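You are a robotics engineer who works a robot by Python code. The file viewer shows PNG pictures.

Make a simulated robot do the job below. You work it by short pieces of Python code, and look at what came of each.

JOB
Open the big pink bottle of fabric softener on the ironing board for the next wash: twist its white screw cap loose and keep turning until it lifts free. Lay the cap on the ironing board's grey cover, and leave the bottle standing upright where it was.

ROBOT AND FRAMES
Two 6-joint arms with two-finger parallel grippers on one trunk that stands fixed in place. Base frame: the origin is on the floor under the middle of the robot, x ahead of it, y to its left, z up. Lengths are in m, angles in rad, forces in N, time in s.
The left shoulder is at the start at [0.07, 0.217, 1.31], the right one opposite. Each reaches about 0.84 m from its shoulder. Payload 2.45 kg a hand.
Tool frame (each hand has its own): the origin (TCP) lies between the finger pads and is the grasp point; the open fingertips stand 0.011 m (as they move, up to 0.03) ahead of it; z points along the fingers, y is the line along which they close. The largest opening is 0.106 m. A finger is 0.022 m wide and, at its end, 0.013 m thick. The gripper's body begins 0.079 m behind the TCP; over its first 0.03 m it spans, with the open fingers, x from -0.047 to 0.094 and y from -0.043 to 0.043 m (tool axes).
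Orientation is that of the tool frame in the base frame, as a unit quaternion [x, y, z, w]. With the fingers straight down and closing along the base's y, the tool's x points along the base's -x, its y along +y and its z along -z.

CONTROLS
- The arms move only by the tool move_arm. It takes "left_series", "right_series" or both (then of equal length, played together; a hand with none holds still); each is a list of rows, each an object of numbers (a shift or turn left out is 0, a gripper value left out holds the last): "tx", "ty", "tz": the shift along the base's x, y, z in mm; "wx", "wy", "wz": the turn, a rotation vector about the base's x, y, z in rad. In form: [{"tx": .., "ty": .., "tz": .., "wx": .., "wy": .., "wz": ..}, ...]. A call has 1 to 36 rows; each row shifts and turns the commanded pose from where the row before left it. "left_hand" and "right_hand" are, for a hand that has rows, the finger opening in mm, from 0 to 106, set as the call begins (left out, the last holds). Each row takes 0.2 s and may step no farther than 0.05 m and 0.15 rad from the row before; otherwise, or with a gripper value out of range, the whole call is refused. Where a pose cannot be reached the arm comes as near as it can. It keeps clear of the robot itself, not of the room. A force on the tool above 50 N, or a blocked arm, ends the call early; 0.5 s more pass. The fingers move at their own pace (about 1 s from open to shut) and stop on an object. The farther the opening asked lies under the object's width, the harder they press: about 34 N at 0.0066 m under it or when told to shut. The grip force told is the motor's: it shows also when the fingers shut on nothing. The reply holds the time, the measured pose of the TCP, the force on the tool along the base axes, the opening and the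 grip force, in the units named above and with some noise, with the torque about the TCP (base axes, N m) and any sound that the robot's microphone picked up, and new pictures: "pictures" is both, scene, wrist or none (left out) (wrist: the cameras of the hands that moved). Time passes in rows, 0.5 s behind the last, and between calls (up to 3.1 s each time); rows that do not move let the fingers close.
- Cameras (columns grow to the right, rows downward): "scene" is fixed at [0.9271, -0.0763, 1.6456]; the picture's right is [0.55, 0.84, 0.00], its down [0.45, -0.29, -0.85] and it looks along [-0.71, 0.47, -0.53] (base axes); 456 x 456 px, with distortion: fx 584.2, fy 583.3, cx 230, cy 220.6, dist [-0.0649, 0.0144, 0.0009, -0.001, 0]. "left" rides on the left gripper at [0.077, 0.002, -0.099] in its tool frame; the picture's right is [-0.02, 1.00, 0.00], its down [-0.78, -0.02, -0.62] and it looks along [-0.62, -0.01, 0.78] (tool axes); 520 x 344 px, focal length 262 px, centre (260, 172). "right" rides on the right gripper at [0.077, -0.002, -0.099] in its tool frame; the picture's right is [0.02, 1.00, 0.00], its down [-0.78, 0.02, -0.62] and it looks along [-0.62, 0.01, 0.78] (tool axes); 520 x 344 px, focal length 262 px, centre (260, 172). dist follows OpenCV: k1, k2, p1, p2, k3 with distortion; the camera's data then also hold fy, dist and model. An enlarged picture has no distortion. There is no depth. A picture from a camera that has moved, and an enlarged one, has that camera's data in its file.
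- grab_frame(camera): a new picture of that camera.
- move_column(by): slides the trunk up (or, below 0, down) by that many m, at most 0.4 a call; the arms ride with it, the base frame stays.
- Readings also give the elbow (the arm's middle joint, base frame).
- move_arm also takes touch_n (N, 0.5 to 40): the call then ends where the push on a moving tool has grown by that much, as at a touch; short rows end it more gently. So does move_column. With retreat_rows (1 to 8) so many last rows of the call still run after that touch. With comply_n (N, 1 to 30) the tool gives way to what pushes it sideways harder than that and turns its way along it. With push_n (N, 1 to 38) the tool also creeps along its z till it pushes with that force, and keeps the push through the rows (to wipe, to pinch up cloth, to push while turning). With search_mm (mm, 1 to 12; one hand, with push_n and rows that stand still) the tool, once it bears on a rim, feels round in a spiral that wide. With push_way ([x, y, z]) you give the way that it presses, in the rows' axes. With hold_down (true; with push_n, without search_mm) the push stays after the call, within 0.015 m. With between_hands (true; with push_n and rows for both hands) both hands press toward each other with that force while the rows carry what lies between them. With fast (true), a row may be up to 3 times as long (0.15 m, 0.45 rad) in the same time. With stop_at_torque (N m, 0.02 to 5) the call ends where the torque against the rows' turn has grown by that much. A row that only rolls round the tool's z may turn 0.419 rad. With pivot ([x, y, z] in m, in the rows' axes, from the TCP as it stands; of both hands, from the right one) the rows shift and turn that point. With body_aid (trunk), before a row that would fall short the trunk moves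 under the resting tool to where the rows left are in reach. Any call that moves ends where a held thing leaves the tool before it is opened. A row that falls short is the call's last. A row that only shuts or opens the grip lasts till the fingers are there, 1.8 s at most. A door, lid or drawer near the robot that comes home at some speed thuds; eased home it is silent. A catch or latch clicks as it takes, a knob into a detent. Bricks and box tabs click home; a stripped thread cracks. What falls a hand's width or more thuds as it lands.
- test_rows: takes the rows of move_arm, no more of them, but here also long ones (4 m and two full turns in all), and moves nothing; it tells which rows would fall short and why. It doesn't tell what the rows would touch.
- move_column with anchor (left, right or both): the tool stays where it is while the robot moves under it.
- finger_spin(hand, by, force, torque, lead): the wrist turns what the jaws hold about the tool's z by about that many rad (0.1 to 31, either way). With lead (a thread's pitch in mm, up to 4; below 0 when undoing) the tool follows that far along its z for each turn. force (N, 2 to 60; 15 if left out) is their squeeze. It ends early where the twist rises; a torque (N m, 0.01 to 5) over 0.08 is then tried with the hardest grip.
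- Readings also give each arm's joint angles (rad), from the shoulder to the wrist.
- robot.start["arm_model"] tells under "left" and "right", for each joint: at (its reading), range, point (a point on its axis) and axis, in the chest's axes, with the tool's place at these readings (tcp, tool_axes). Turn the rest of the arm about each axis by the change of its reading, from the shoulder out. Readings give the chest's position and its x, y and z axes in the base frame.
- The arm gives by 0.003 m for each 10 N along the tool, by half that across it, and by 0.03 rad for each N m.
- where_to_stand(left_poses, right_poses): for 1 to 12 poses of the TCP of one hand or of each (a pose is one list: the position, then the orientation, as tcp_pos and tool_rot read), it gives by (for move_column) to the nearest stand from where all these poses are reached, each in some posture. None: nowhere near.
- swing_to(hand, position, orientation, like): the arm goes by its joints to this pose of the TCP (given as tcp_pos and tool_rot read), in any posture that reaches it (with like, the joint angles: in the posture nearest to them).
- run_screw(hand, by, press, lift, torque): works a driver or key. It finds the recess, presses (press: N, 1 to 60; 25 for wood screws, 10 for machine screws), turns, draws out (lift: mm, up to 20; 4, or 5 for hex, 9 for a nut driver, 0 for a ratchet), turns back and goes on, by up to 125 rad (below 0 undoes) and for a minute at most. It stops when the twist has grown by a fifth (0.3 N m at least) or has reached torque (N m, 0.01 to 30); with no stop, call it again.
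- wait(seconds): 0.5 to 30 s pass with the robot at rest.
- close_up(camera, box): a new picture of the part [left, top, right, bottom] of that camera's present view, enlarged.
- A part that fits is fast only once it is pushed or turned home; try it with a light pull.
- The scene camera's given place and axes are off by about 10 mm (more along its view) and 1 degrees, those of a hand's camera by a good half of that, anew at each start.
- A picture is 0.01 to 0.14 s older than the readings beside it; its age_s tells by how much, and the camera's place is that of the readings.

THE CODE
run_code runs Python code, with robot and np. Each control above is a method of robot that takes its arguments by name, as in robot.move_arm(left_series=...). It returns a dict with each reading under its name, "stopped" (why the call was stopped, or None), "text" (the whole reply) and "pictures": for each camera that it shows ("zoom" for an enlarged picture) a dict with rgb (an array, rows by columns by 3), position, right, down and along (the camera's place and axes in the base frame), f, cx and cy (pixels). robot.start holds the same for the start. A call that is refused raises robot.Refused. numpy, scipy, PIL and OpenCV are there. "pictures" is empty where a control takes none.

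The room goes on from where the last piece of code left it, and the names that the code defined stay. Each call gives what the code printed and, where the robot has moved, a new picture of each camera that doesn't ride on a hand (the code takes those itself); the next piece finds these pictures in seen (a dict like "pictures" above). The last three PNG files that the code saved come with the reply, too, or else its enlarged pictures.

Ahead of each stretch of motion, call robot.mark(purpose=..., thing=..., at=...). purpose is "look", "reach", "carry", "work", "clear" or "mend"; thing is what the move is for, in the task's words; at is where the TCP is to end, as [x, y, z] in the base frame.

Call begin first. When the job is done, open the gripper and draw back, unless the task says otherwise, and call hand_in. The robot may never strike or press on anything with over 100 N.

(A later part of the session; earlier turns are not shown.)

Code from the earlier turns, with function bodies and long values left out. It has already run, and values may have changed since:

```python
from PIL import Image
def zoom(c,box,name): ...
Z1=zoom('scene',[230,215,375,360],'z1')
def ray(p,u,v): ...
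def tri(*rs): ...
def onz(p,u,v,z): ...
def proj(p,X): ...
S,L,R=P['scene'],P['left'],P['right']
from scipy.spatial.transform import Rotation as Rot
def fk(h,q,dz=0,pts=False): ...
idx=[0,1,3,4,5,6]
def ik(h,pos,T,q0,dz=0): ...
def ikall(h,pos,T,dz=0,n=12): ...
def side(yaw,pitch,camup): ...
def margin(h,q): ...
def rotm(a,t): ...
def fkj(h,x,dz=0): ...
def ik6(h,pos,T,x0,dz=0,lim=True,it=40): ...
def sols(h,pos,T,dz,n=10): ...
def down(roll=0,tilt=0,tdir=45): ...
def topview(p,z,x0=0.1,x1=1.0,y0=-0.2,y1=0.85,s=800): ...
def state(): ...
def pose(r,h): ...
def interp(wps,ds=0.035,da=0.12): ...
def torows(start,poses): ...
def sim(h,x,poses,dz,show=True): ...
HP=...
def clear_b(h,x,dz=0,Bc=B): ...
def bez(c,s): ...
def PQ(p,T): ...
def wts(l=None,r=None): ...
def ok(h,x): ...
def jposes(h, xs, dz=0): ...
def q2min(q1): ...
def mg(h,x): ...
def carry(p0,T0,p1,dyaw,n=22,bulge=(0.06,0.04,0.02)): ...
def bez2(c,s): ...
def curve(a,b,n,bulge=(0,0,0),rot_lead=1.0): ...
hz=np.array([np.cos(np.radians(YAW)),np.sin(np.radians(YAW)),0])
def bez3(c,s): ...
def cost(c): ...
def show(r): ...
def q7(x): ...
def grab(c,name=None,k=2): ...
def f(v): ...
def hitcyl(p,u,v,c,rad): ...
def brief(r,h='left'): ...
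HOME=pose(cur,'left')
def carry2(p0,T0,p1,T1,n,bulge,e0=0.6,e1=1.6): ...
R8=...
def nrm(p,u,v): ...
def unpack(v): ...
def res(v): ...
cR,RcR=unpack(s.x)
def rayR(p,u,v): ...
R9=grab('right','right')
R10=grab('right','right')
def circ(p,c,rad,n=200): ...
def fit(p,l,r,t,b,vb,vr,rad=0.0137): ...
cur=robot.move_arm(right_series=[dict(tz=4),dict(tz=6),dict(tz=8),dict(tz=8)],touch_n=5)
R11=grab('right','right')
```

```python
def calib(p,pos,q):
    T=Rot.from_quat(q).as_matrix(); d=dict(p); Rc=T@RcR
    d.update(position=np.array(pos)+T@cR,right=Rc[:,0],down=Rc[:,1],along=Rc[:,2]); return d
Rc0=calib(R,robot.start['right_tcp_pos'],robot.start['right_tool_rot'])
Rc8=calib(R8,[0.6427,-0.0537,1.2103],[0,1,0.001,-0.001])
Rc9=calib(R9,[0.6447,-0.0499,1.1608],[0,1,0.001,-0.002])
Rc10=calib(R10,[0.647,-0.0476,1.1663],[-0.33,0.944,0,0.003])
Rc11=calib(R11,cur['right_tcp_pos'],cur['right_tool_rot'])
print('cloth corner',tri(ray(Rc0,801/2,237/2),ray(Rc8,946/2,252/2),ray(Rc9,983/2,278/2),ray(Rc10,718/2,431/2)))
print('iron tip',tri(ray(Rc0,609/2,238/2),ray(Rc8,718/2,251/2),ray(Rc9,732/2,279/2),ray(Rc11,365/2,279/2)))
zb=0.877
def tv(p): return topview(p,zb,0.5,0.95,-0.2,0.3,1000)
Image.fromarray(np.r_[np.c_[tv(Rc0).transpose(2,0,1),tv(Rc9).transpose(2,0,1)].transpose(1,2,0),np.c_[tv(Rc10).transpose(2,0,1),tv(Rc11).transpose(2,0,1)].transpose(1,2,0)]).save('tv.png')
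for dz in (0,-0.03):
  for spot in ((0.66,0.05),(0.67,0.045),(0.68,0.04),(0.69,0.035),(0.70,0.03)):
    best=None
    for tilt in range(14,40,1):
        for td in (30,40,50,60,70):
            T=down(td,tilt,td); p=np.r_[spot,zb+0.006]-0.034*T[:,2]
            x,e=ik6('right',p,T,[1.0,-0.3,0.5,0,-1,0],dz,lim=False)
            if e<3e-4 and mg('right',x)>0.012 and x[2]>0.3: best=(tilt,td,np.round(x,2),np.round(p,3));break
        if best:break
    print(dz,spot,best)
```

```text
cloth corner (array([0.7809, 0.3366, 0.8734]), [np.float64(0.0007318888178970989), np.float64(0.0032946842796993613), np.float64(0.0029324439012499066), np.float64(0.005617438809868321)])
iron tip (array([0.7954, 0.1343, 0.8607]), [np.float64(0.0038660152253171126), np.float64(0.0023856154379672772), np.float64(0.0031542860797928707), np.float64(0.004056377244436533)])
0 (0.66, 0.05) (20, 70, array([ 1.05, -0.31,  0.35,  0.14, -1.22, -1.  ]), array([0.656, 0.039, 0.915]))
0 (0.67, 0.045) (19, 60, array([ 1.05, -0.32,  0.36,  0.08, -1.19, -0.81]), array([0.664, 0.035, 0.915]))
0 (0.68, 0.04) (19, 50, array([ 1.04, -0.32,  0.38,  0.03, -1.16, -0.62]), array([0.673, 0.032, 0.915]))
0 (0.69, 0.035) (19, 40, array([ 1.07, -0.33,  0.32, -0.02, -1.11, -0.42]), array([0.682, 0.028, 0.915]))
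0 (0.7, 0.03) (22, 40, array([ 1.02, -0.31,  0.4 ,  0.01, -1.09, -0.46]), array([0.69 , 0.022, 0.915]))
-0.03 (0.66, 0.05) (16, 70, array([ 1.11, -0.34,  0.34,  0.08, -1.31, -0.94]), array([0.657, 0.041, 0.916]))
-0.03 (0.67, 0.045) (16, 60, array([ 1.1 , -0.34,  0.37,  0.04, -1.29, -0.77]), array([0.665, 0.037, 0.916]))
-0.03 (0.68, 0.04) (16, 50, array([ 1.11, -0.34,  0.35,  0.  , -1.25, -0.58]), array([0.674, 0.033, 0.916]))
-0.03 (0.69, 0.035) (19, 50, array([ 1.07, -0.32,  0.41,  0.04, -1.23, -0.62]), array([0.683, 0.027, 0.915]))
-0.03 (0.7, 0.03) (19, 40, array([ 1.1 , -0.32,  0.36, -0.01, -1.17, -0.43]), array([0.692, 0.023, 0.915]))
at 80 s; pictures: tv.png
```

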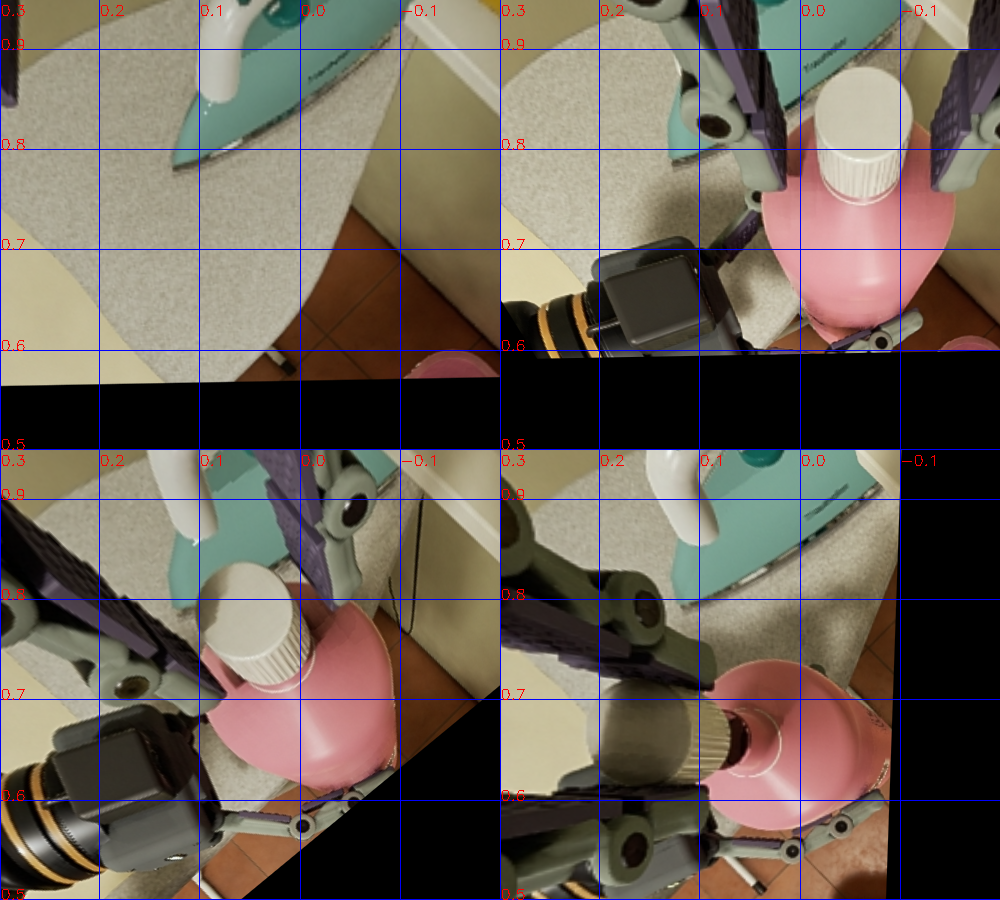

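```python
zb=0.872
Tlay=down(58,20,58); Play=np.r_[0.675,0.045,zb+0.005]-0.034*Tlay[:,2]; print(Play)
for dz in (0,-0.01,-0.02):
  for d in (0.03,0,-0.01):
    x,e=ik6('right',Play+[0,0,d],Tlay,[1.0,-0.3,0.5,0,-1,0],dz,lim=False); print(dz,d,np.round(x,2),round(mg('right',x),3),round(e,4))
pl,Tl=pose(cur,'left'); pr,Tr=pose(cur,'right')
DZ=0.11
N=30
HB=np.array([0.3115,0.494,HOME[0][2]+DZ+0.016])
rv=Rot.from_matrix(HOME[1]@Tl.T).as_rotvec(); print(rv)
pathL=[]
for s in np.linspace(0,1,N+1)[1:]:
    u=0.6*(3*s*s-2*s**3)+0.4*s
    p=pl+(HB-pl)*u+4*u*(1-u)*np.array([0.05,0.035,0]); w=np.clip((s-0.08)/0.8,0,1); p[2]=pl[2]+(HB[2]-pl[2])*(3*w*w-2*w**3)
    pathL.append((p,Rot.from_rotvec(rv*u).as_matrix()@Tl))
xr=np.array(cur['right_joint angles'])[idx]; xl=np.array(cur['left_joint angles'])[idx]
PL=Play+[0,0,DZ+0.022]
xe,e=ik6('right',PL,Tlay,[1.0,-0.3,0.5,0,-1,0],0.101,lim=False)
off=pr-fkj('right',xr,0.101)[0]
pathR=[]
for s in np.linspace(0,1,N+1)[1:]:
    w=np.clip((s-0.3)/0.7,0,1); u=3*w*w-2*w**3
    p,T,_,_=fkj('right',xr+(xe-xr)*u+4*u*(1-u)*np.array([0,0.02,0,0,0,0]),0.101)
    T0=fkj('right',xr,0.101)[1]; dT=Rot.from_matrix(Tr@T0.T).as_rotvec()
    pathR.append((p+off*(1-u),Rot.from_rotvec(dT*(1-u)).as_matrix()@T))
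x=xl
for k,((p,T),(q,U)) in enumerate(zip(pathL,pathR)):
    x,e=ik6('left',p,T,x,0.101,lim=False); ps=fkj('left',x,0.101)[3]
    A=np.r_[p+HP[:,:3]@T.T,[p+[0,0,h] for h in (-0.08,0,0.06,0.113)],[ps[2]+(ps[4]-ps[2])*s for s in (0,.33,.66)]]; ra=np.r_[HP[:,3],0.04,0.04,0.04,0.014,[0.06]*3]
    HR=HP.copy(); HR[:2,1]=[0.012,-0.012]; HR[:2,2]=0.018; HR[2:4,1]=[0.03,-0.03]
    Bq=q+HR[:,:3]@U.T
    c=(np.linalg.norm(A[:,None]-Bq[None],axis=2)-ra[:,None]-HR[:,3][None]).min()
    print(k,np.round(p,3),np.round(x,2),round(mg('left',x),2),'|',np.round(q,3),round(c,3))
rowsL=torows((pl,Tl),pathL); rowsR=torows((pr,Tr),pathR)
print(robot.test_rows(left_series=rowsL,right_series=rowsR)['text'])
```

```text
[0.6688 0.0351 0.9089]
0 0.03 [ 0.99 -0.32  0.53  0.06 -1.29 -0.77] 0.006 0.0002
0 0 [ 1.09 -0.31  0.26  0.11 -1.11 -0.79] 0.043 0.0002
0 -0.01 [ 1.11 -0.31  0.19  0.12 -1.06 -0.8 ] 0.05 0.0024
-0.01 0.03 [ 0.98 -0.33  0.58  0.06 -1.33 -0.77] 0.0 0.0001
-0.01 0 [ 1.03 -0.32  0.4   0.08 -1.19 -0.78] 0.025 0.0001
-0.01 -0.01 [ 1.09 -0.31  0.26  0.11 -1.11 -0.79] 0.043 0.0002
-0.02 0.03 [ 0.97 -0.33  0.62  0.05 -1.36 -0.76] -0.005 0.0001
-0.02 0 [ 1.01 -0.32  0.47  0.07 -1.25 -0.77] 0.014 0.0
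-0.02 -0.01 [ 1.03 -0.32  0.4   0.08 -1.19 -0.78] 0.025 0.0001
[-0.0178 -0.0035  2.2838]
0 [ 0.644 -0.04   1.021] [ 0.51 -0.13  0.86  1.26 -0.98 -1.64] 0.08 | [ 0.643 -0.05   1.204] 0.025
1 [ 0.641 -0.027  1.021] [ 0.45 -0.12  0.95  1.25 -0.96 -1.6 ] 0.07 | [ 0.643 -0.05   1.204] 0.028
2 [ 0.638 -0.012  1.021] [ 0.39 -0.11  1.04  1.24 -0.94 -1.55] 0.07 | [ 0.643 -0.05   1.204] 0.035
3 [0.634 0.005 1.022] [ 0.33 -0.09  1.14  1.23 -0.9  -1.5 ] 0.07 | [ 0.643 -0.05   1.204] 0.045
4 [0.629 0.024 1.024] [ 0.26 -0.07  1.24  1.21 -0.86 -1.45] 0.08 | [ 0.643 -0.05   1.204] 0.059
5 [0.623 0.044 1.027] [ 0.2  -0.05  1.33  1.19 -0.81 -1.39] 0.1 | [ 0.643 -0.05   1.204] 0.075
6 [0.616 0.066 1.03 ] [ 0.13 -0.03  1.42  1.17 -0.76 -1.32] 0.12 | [ 0.643 -0.05   1.204] 0.094
7 [0.609 0.088 1.034] [ 0.07 -0.01  1.51  1.14 -0.7  -1.24] 0.15 | [ 0.643 -0.05   1.204] 0.112
8 [0.6   0.112 1.039] [ 0.    0.02  1.6   1.09 -0.63 -1.14] 0.17 | [ 0.643 -0.05   1.204] 0.13
9 [0.591 0.135 1.043] [-0.06  0.05  1.68  1.02 -0.56 -1.03] 0.2 | [ 0.644 -0.05   1.203] 0.151
10 [0.58  0.16  1.049] [-0.13  0.08  1.76  0.91 -0.49 -0.88] 0.23 | [ 0.645 -0.049  1.199] 0.171
11 [0.569 0.184 1.054] [-0.19  0.11  1.83  0.75 -0.42 -0.68] 0.26 | [ 0.647 -0.048  1.194] 0.193
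12 [0.556 0.209 1.06 ] [-0.25  0.14  1.9   0.53 -0.37 -0.41] 0.29 | [ 0.65  -0.046  1.187] 0.21
13 [0.543 0.233 1.066] [-0.3   0.17  1.97  0.23 -0.35 -0.08] 0.33 | [ 0.653 -0.044  1.179] 0.225
14 [0.529 0.257 1.072] [-0.35  0.21  2.02 -0.08 -0.36  0.28] 0.36 | [ 0.657 -0.041  1.169] 0.242
15 [0.514 0.28  1.078] [-0.4   0.24  2.08 -0.34 -0.41  0.58] 0.4 | [ 0.66  -0.038  1.158] 0.261
16 [0.498 0.303 1.084] [-0.45  0.28  2.12 -0.54 -0.49  0.82] 0.39 | [ 0.663 -0.033  1.147] 0.279
17 [0.482 0.325 1.089] [-0.49  0.32  2.17 -0.66 -0.58  0.99] 0.35 | [ 0.666 -0.028  1.135] 0.292
18 [0.466 0.345 1.095] [-0.53  0.37  2.2  -0.75 -0.69  1.12] 0.31 | [ 0.668 -0.023  1.124] 0.306
19 [0.449 0.365 1.099] [-0.57  0.42  2.23 -0.8  -0.8   1.23] 0.28 | [ 0.67  -0.017  1.112] 0.321
20 [0.433 0.384 1.104] [-0.6   0.47  2.26 -0.83 -0.91  1.32] 0.25 | [ 0.671 -0.01   1.1  ] 0.336
21 [0.416 0.402 1.108] [-0.63  0.54  2.29 -0.84 -1.03  1.4 ] 0.23 | [ 0.672 -0.003  1.089] 0.35
22 [0.399 0.418 1.111] [-0.66  0.6   2.3  -0.83 -1.15  1.47] 0.21 | [0.672 0.004 1.079] 0.365
23 [0.384 0.434 1.113] [-0.69  0.68  2.32 -0.81 -1.26  1.55] 0.19 | [0.672 0.01  1.07 ] 0.378
24 [0.368 0.447 1.115] [-0.72  0.75  2.33 -0.78 -1.37  1.62] 0.18 | [0.671 0.017 1.062] 0.381
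25 [0.354 0.46  1.116] [-0.74  0.83  2.33 -0.74 -1.47  1.69] 0.18 | [0.671 0.023 1.055] 0.381
26 [0.341 0.471 1.116] [-0.77  0.9   2.34 -0.7  -1.55  1.77] 0.18 | [0.67  0.028 1.049] 0.382
27 [0.33  0.48  1.116] [-0.8   0.98  2.34 -0.64 -1.63  1.84] 0.18 | [0.669 0.032 1.045] 0.383
28 [0.32  0.488 1.116] [-0.82  1.05  2.34 -0.59 -1.7   1.92] 0.18 | [0.669 0.034 1.042] 0.385
29 [0.312 0.494 1.116] [-0.84  1.12  2.34 -0.53 -1.75  1.99] 0.18 | [0.669 0.035 1.041] 0.387
every row is in reach
at 80 s; pictures: scene
```

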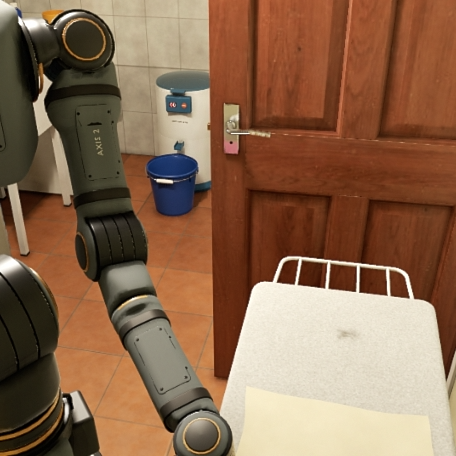

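```python
robot.mark(purpose='carry',thing='white screw cap to the grey cover, pink bottle back to its place',at=[float(v) for v in Play])
cur=robot.move_arm(left_series=rowsL,right_series=rowsR); brief(cur); brief(cur,'right')
if not cur['stopped'] and cur['left_contact_force'][2]<-5:
    R12=grab('right')
    cur12=cur
    cur=robot.move_column(by=-DZ); show(cur)
R13=grab('right','right'); Z6=zoom('scene',[210,200,370,360],'z6')
```

```text
86.9 None {'tcp_pos': [0.3089, 0.4954, 1.1168], 'tool_rot': [-0.428, 0.668, 0.332, 0.511], 'contact_force': [-0.6, -0.6, -7.2], 'moment': [-0.01, 0.01, -0.02], 'width': 0.0765, 'finger_force': 30.1, 'joint angles': [-0.887, 1.194, 0.0, 2.358, -0.492, -1.798, 2.053]}
86.9 None {'tcp_pos': [0.6691, 0.0358, 1.0399], 'tool_rot': [-0.477, 0.861, 0.083, 0.155], 'contact_force': [-0.5, 0.0, 0.8], 'moment': [-0.01, 0.0, 0.03], 'width': 0.0276, 'finger_force': 33.7, 'joint angles': [0.949, -0.33, 0.0, 0.606, 0.052, -1.318, -0.775]}
t: 89.0
left_tcp_pos: [0.3096, 0.4933, 1.0076]
left_tool_rot: [-0.428, 0.668, 0.331, 0.511]
left_contact_force: [-0.2, -1.0, -8.3]
left_moment: [-0.01, 0.02, -0.02]
left_width: 0.0765
left_finger_force: 30.6
left_joint angles: [-0.885, 1.194, 0.0, 2.36, -0.49, -1.801, 2.051]
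left_elbow: [0.0059, 0.4933, 1.2084]
right_tcp_pos: [0.6693, 0.0363, 0.9306]
right_tool_rot: [-0.478, 0.861, 0.083, 0.155]
right_contact_force: [0.0, 0.6, -0.4]
right_moment: [0.0, -0.04, 0.01]
right_width: 0.0276
right_finger_force: 33.4
right_joint angles: [0.949, -0.33, 0.0, 0.611, 0.052, -1.321, -0.775]
right_elbow: [0.3172, -0.1229, 1.1612]
trunk travel left (down, up): [-0.774, 0.166]
chest position: [0.0047, 0.0029, 1.3016]
chest axes: [[1.0, 0.0, -0.0028], [0.0, 1.0, -0.0023], [0.0028, 0.0023, 1.0]]
z6 (456, 456, 3) {'position': array([ 0.9271, -0.0763,  1.6456]), 'right': array([0.5499, 0.8352, 0.    ]), 'down': array([ 0.4459, -0.2935, -0.8456]), 'along': array([-0.7063,  0.465 , -0.5338]), 'f': 1651.4, 'cx': 56.8, 'cy': 58.5, 'age_s': 0.014}
at 89 s; pictures: scene, right.png, z6.png
```

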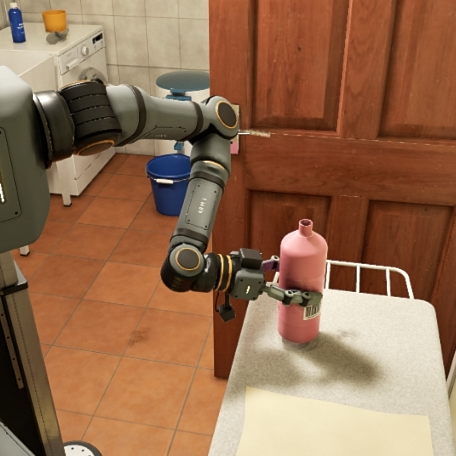

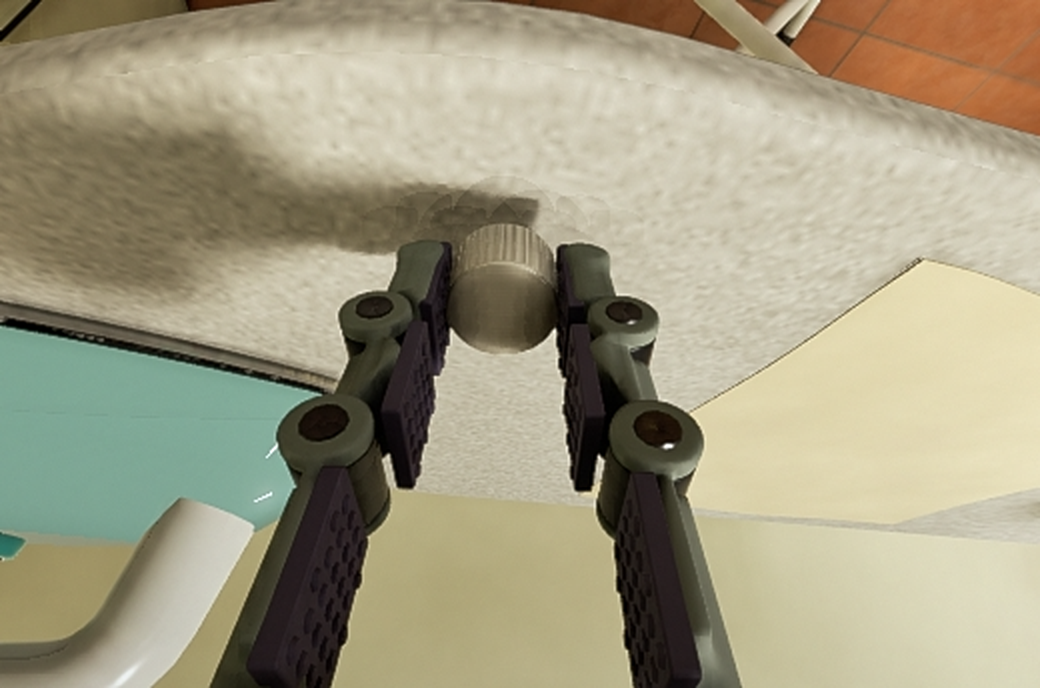

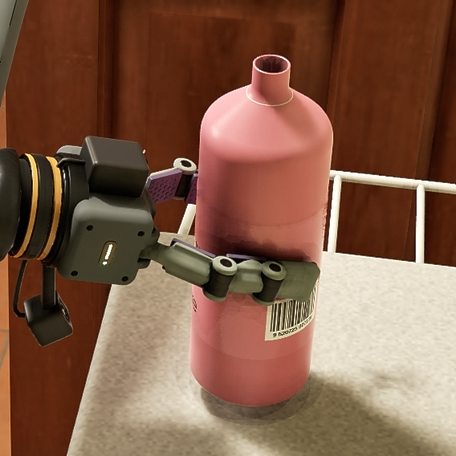

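```python
rows=[dict(tz=-5)]*3+[dict(tz=-2)]*9
print(robot.test_rows(right_series=rows)['text'])
robot.mark(purpose='carry',thing='white screw cap',at=[float(v) for v in Play])
cur=robot.move_arm(right_series=rows,touch_n=2); brief(cur,'right'); brief(cur)
Z7=zoom('right',[170,70,340,200],'z7')
```

```text
every row is in reach
90.7 stopped in row 6 (right hand): the force on the tool changed by as much as was asked; the commanded pose now lies on the row's line, as far along as the tool got {'tcp_pos': [0.67, 0.0351, 0.9135], 'tool_rot': [-0.478, 0.861, 0.083, 0.153], 'contact_force': [-0.2, 0.1, -0.4], 'moment': [0.02, 0.01, 0.01], 'width': 0.0276, 'finger_force': 33.5, 'joint angles': [0.97, -0.321, 0.0, 0.524, 0.065, -1.257, -0.782]}
90.7 stopped in row 6 (right hand): the force on the tool changed by as much as was asked; the commanded pose now lies on the row's line, as far along as the tool got {'tcp_pos': [0.3102, 0.4945, 1.007], 'tool_rot': [-0.429, 0.668, 0.332, 0.51], 'contact_force': [-0.7, -0.5, -8.0], 'moment': [0.0, 0.0, -0.01], 'width': 0.0765, 'finger_force': 30.2, 'joint angles': [-0.883, 1.194, 0.0, 2.358, -0.49, -1.799, 2.051]}
z7 (344, 520, 3) {'position': array([ 0.6151, -0.0553,  0.9803]), 'right': array([-0.859 ,  0.5118, -0.012 ]), 'down': array([0.2581, 0.4531, 0.8533]), 'along': array([ 0.4421,  0.7299, -0.5214]), 'f': 692.1, 'cx': 273.2, 'cy': 269.9, 'age_s': 0.026}
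at 91 s; pictures: scene, z7.png
```

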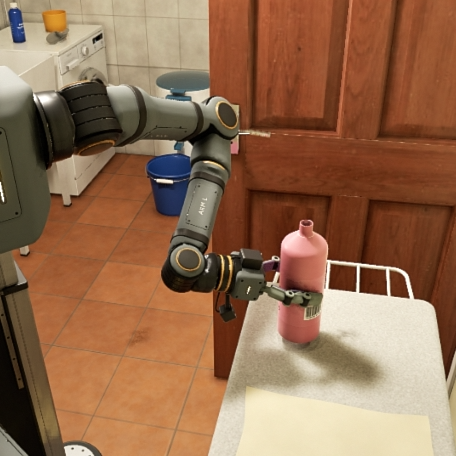

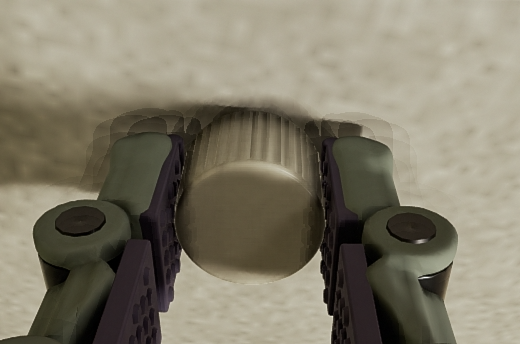

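```python
pr,Tr=pose(cur,'right')
end=pr+np.array([-0.03,-0.05,0.085])
rows=[{},{},{}]+torows((pr,Tr),curve((pr,Tr),(end,Tr),6,bulge=(0.004,0.007,0.003)))
t=robot.test_rows(right_series=rows)['text']; print(t)
if 'every row' in t:
    robot.mark(purpose='clear',thing='white screw cap',at=end.tolist())
    cur=robot.move_arm(right_series=rows,right_hand=60); show(cur)
    R14=grab('right','right'); Z8=zoom('right',[200,50,320,150],'z8')
```

```text
right hand would fall short: row 6, 7, 8, 9 (row 6: the arm would meet the robot's body; short by 0.015 m and 0.0 rad; the last pose is in reach with the trunk moved by -0.05 m; with body_aid the robot looks for a place from which the rows are in reach)
at 91 s; pictures: scene
```

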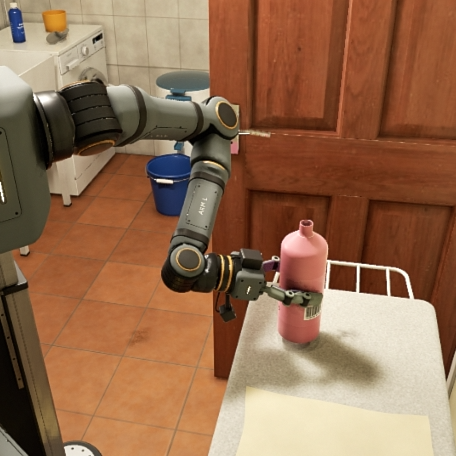

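```python
end=pr+np.array([0.005,-0.04,0.09])
path=curve((pr,Tr),(end,Tr),6)
sim('right',np.array(cur['right_joint angles'])[idx],path,-0.008)
rows=[{},{},{}]+torows((pr,Tr),path)
t=robot.test_rows(right_series=rows)['text']; print(t)
if 'every row' in t:
    robot.mark(purpose='clear',thing='white screw cap',at=end.tolist())
    cur=robot.move_arm(right_series=rows,right_hand=60); show(cur)
    R14=grab('right','right'); Z8=zoom('right',[200,50,320,150],'z8')
```

```text
[0.671 0.031 0.924] [ 0.18  0.29 -0.94] [ 1.   -0.31  0.5   0.07 -1.26 -0.78] m 0.02 dq 0.03 elb [ 0.32 -0.12  1.17] 0.0
[0.671 0.024 0.94 ] [ 0.18  0.29 -0.94] [ 0.97 -0.31  0.6   0.07 -1.34 -0.79] m 0.02 dq 0.1 elb [ 0.32 -0.13  1.17] 0.0
[0.673 0.015 0.958] [ 0.18  0.29 -0.94] [ 0.96 -0.3   0.68  0.07 -1.41 -0.79] m 0.02 dq 0.09 elb [ 0.32 -0.13  1.16] 0.0
[0.674 0.007 0.978] [ 0.18  0.29 -0.94] [ 0.95 -0.29  0.75  0.08 -1.47 -0.79] m 0.03 dq 0.07 elb [ 0.32 -0.13  1.16] 0.0
[ 0.674 -0.     0.994] [ 0.18  0.29 -0.94] [ 0.96 -0.28  0.8   0.08 -1.52 -0.79] m 0.04 dq 0.05 elb [ 0.32 -0.13  1.16] 0.0
[ 0.675 -0.005  1.004] [ 0.18  0.29 -0.94] [ 0.96 -0.28  0.82  0.09 -1.55 -0.79] m 0.05 dq 0.03 elb [ 0.32 -0.13  1.16] 0.0
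every row is in reach
t: 94.2
left_tcp_pos: [0.3099, 0.4944, 1.0072]
left_tool_rot: [-0.428, 0.668, 0.331, 0.51]
left_contact_force: [-0.2, 0.6, -7.5]
left_moment: [0.02, 0.03, -0.02]
left_width: 0.0765
left_finger_force: 30.2
left_joint angles: [-0.888, 1.206, 0.0, 2.36, -0.482, -1.803, 2.061]
left_elbow: [0.0085, 0.4964, 1.2109]
right_tcp_pos: [0.6744, -0.0038, 1.0044]
right_tool_rot: [-0.478, 0.861, 0.083, 0.152]
right_contact_force: [0.7, -0.2, -0.3]
right_moment: [0.0, 0.0, 0.03]
right_width: 0.0602
right_finger_force: 0.1
right_joint angles: [0.944, -0.281, 0.0, 0.866, 0.086, -1.578, -0.794]
right_elbow: [0.3201, -0.1336, 1.1572]
right joints allow a turn about the tool's z of: [3.665, -2.094]
trunk travel left (down, up): [-0.774, 0.166]
chest position: [0.0025, 0.0026, 1.2993]
chest axes: [[1.0, 0.0, -0.0031], [0.0, 1.0, -0.0023], [0.0031, 0.0023, 1.0]]
z8 (344, 520, 3) {'position': array([ 0.6212, -0.0967,  1.0718]), 'right': array([-0.8597,  0.5107, -0.0108]), 'down': array([0.2592, 0.4544, 0.8522]), 'along': array([ 0.4401,  0.7299, -0.523 ]), 'f': 899.7, 'cx': 260.0, 'cy': 419.7, 'age_s': 0.042}
at 94 s; pictures: scene, right.png, z8.png
```

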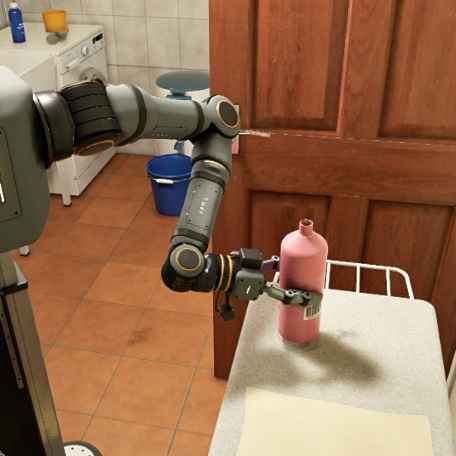

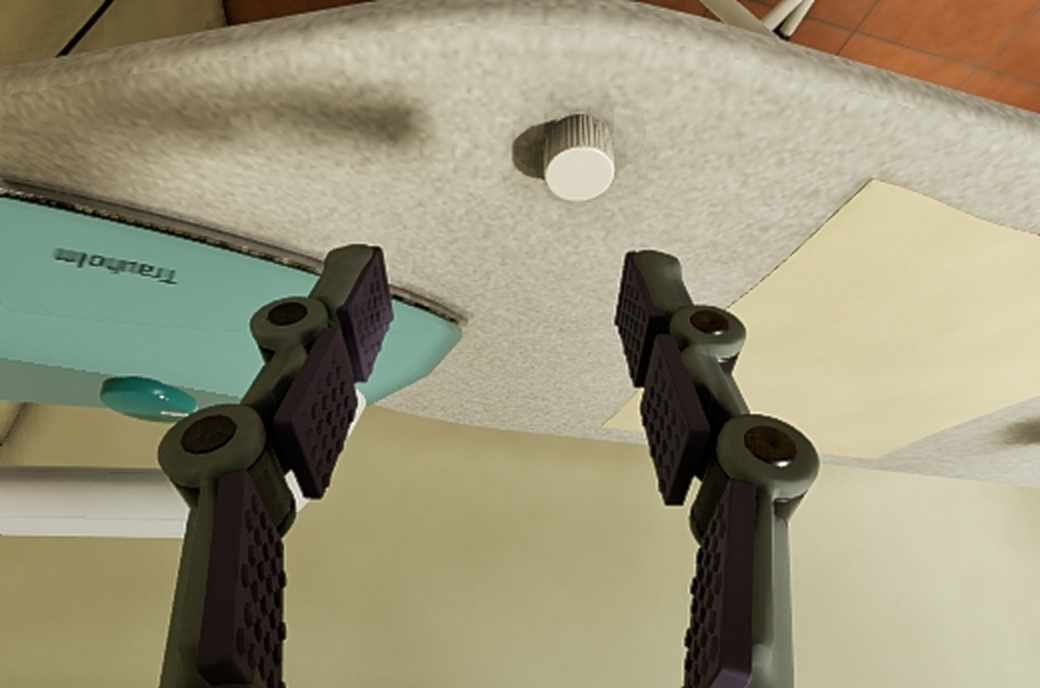

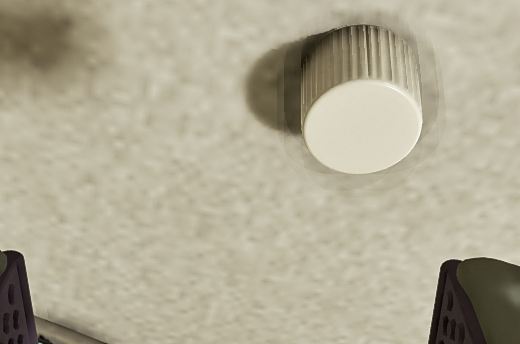

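```python
rows=[dict(tx=1.0,tz=-5)]*2+[dict(tz=-2)]*7
print(robot.test_rows(left_series=rows)['text'])
robot.mark(purpose='carry',thing='pink bottle of fabric softener',at=[float(v) for v in HOME[0]])
cur=robot.move_arm(left_series=rows,touch_n=7); brief(cur)
Z9=zoom('scene',[230,215,375,360],'z9')
pl,Tl=pose(cur,'left')
endL=pl-0.09*hz+[0,0,0.0]
pathW=curve((pl,Tl),(endL,Tl),7)
sim('left',np.array(cur['left_joint angles'])[idx],pathW,-0.009)
print(robot.test_rows(left_series=torows((pl,Tl),pathW))['text'])
```

```text
every row is in reach
96.3 stopped in row 8 (left hand): the force on the tool changed by as much as was asked; the commanded pose now lies on the row's line, as far along as the tool got {'tcp_pos': [0.3111, 0.4939, 0.9911], 'tool_rot': [-0.428, 0.67, 0.331, 0.509], 'contact_force': [-0.3, -1.2, -6.3], 'moment': [-0.01, 0.0, 0.03], 'width': 0.0765, 'finger_force': 30.2, 'joint angles': [-0.826, 0.962, 0.0, 2.311, -0.648, -1.676, 1.888]}
z9 (456, 456, 3) {'position': array([ 0.9271, -0.0763,  1.6456]), 'right': array([0.5499, 0.8352, 0.    ]), 'down': array([ 0.4459, -0.2935, -0.8456]), 'along': array([-0.7063,  0.465 , -0.5338]), 'f': 1820.9, 'cx': 0.1, 'cy': 17.5, 'age_s': 0.019}
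[0.308 0.486 0.991] [ 0.4   0.88 -0.26] [-0.81  0.88  2.31 -0.7  -1.64  1.83] m 0.2 dq 0.08 elb [-0.05  0.45  1.15] 0.0
[0.303 0.475 0.991] [ 0.4   0.88 -0.26] [-0.8   0.76  2.33 -0.79 -1.6   1.75] m 0.18 dq 0.12 elb [-0.06  0.42  1.13] 0.0
[0.296 0.46  0.991] [ 0.4   0.88 -0.26] [-0.8   0.61  2.35 -0.89 -1.54  1.67] m 0.16 dq 0.15 elb [-0.09  0.39  1.11] 0.0
[0.289 0.445 0.991] [ 0.4   0.88 -0.26] [-0.81  0.45  2.37 -1.   -1.45  1.59] m 0.14 dq 0.17 elb [-0.1   0.35  1.09] 0.0
[0.283 0.431 0.991] [ 0.4   0.88 -0.26] [-0.82  0.28  2.39 -1.11 -1.35  1.53] m 0.12 dq 0.16 elb [-0.12  0.3   1.08] 0.0
[0.278 0.419 0.991] [ 0.4   0.88 -0.26] [-0.84  0.14  2.4  -1.2  -1.26  1.49] m 0.11 dq 0.14 elb [-0.13  0.26  1.08] 0.0
[0.274 0.412 0.991] [ 0.4   0.88 -0.26] [-0.85  0.05  2.41 -1.26 -1.19  1.47] m 0.11 dq 0.09 elb [-0.13  0.23  1.08] 0.0
every row is in reach
at 96 s; pictures: scene, z9.png
```

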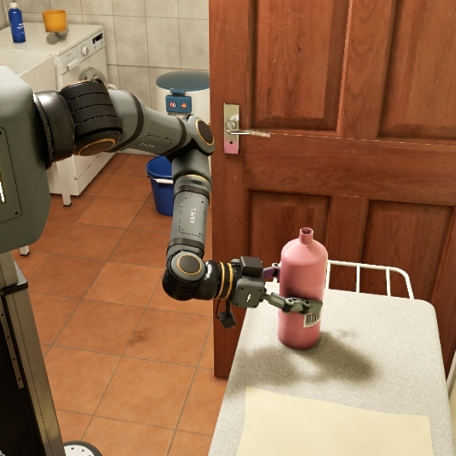

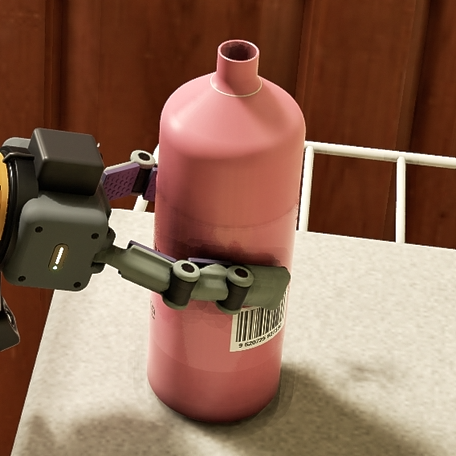

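```python
endL=pl-0.11*hz+[0,0,0.005]
rows=[{},{},{}]+torows((pl,Tl),curve((pl,Tl),(endL,Tl),7))
t=robot.test_rows(left_series=rows)['text']; print(t)
if 'every row' in t:
    robot.mark(purpose='clear',thing='pink bottle of fabric softener',at=endL.tolist())
    cur=robot.move_arm(left_series=rows,left_hand=106); show(cur)
    Z10=zoom('scene',[230,215,375,360],'z10')
    Image.fromarray(np.concatenate([Z1['rgb'],Z10['rgb']],1)).save('cmp.png')
    R15=grab('right','right'); L15=grab('left','left')
```

```text
left hand would fall short: row 10 (row 10: the arm would meet the robot's body; short by 0.004 m and 0.0 rad; the last pose is in reach with the trunk moved by 0.05 m; with body_aid the robot looks for a place from which the rows are in reach)
at 96 s; pictures: scene
```

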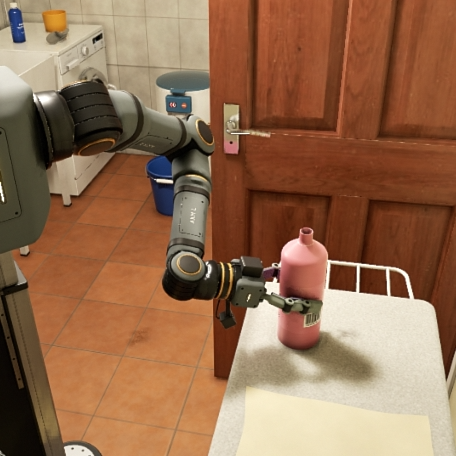

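```python
endL=pl-0.095*hz+[0,0,0.003]
rows=[{},{},{}]+torows((pl,Tl),curve((pl,Tl),(endL,Tl),7))
t=robot.test_rows(left_series=rows)['text']; print(t)
if 'every row' in t:
    robot.mark(purpose='clear',thing='pink bottle of fabric softener',at=endL.tolist())
    cur=robot.move_arm(left_series=rows,left_hand=106); show(cur)
    Z10=zoom('scene',[230,215,375,360],'z10')
    Image.fromarray(np.concatenate([Z1['rgb'],Z10['rgb']],1)).save('cmp.png')
    R15=grab('right','right'); L15=grab('left','left')
```

```text
every row is in reach
t: 100.3
left_tcp_pos: [0.2733, 0.406, 0.9923]
left_tool_rot: [-0.429, 0.668, 0.333, 0.509]
left_contact_force: [-0.5, 0.4, -0.1]
left_moment: [0.01, 0.02, -0.05]
left_width: 0.1062
left_finger_force: 0.1
left_joint angles: [-0.862, -0.028, 0.0, 2.417, -1.307, -1.14, 1.457]
left_elbow: [-0.1342, 0.207, 1.0845]
right_tcp_pos: [0.6747, -0.0063, 1.0051]
right_tool_rot: [-0.478, 0.861, 0.083, 0.153]
right_contact_force: [0.0, 0.6, 0.9]
right_moment: [0.02, 0.0, 0.0]
right_width: 0.0602
right_finger_force: 0.0
right_joint angles: [0.948, -0.281, 0.0, 0.859, 0.086, -1.574, -0.792]
right_elbow: [0.3213, -0.1327, 1.1594]
left joints allow a turn about the tool's z of: [4.363, -1.396]
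trunk travel left (down, up): [-0.774, 0.166]
chest position: [0.0029, 0.0004, 1.3005]
chest axes: [[1.0, 0.0, -0.0021], [0.0, 1.0, -0.0007], [0.0021, 0.0007, 1.0]]
z10 (456, 456, 3) {'position': array([ 0.9271, -0.0763,  1.6456]), 'right': array([0.5499, 0.8352, 0.    ]), 'down': array([ 0.4459, -0.2935, -0.8456]), 'along': array([-0.7063,  0.465 , -0.5338]), 'f': 1820.9, 'cx': 0.1, 'cy': 17.5, 'age_s': 0.032}
at 100 s; pictures: scene, cmp.png, right.png, left.png
```

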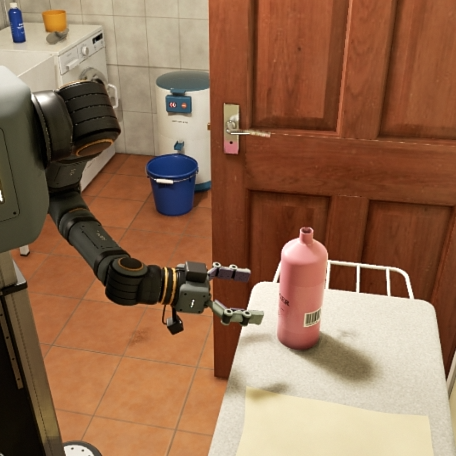

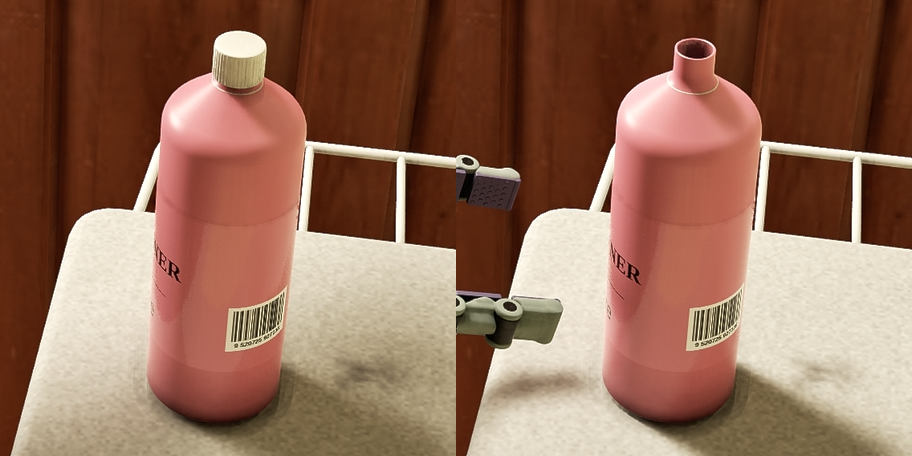

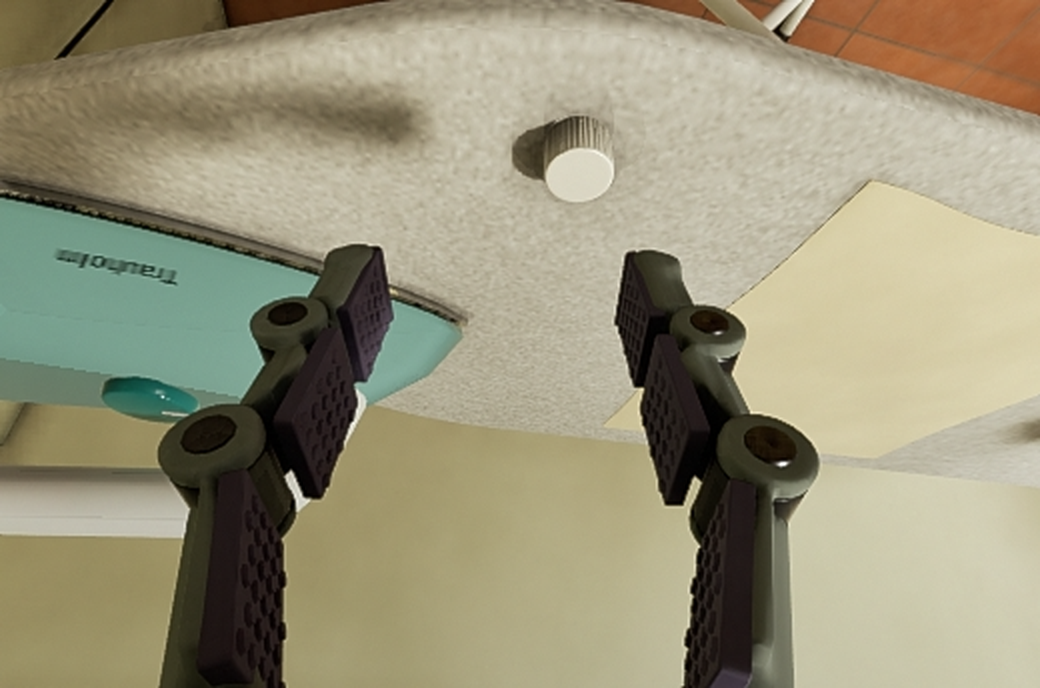

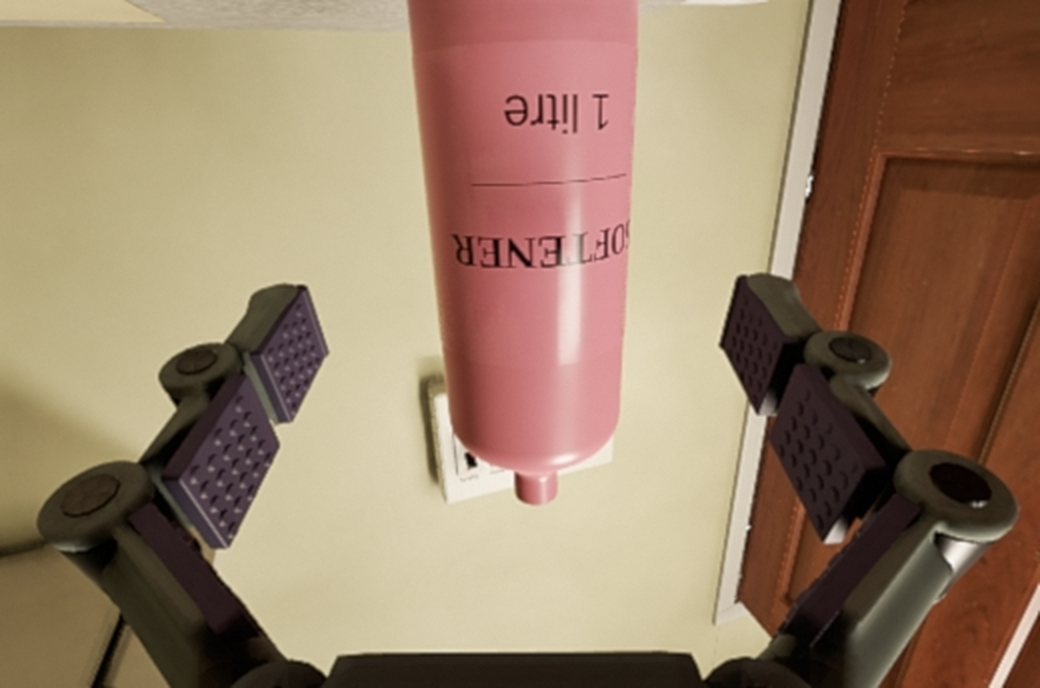

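Request:
hand_in()

```text
Handed in.
```

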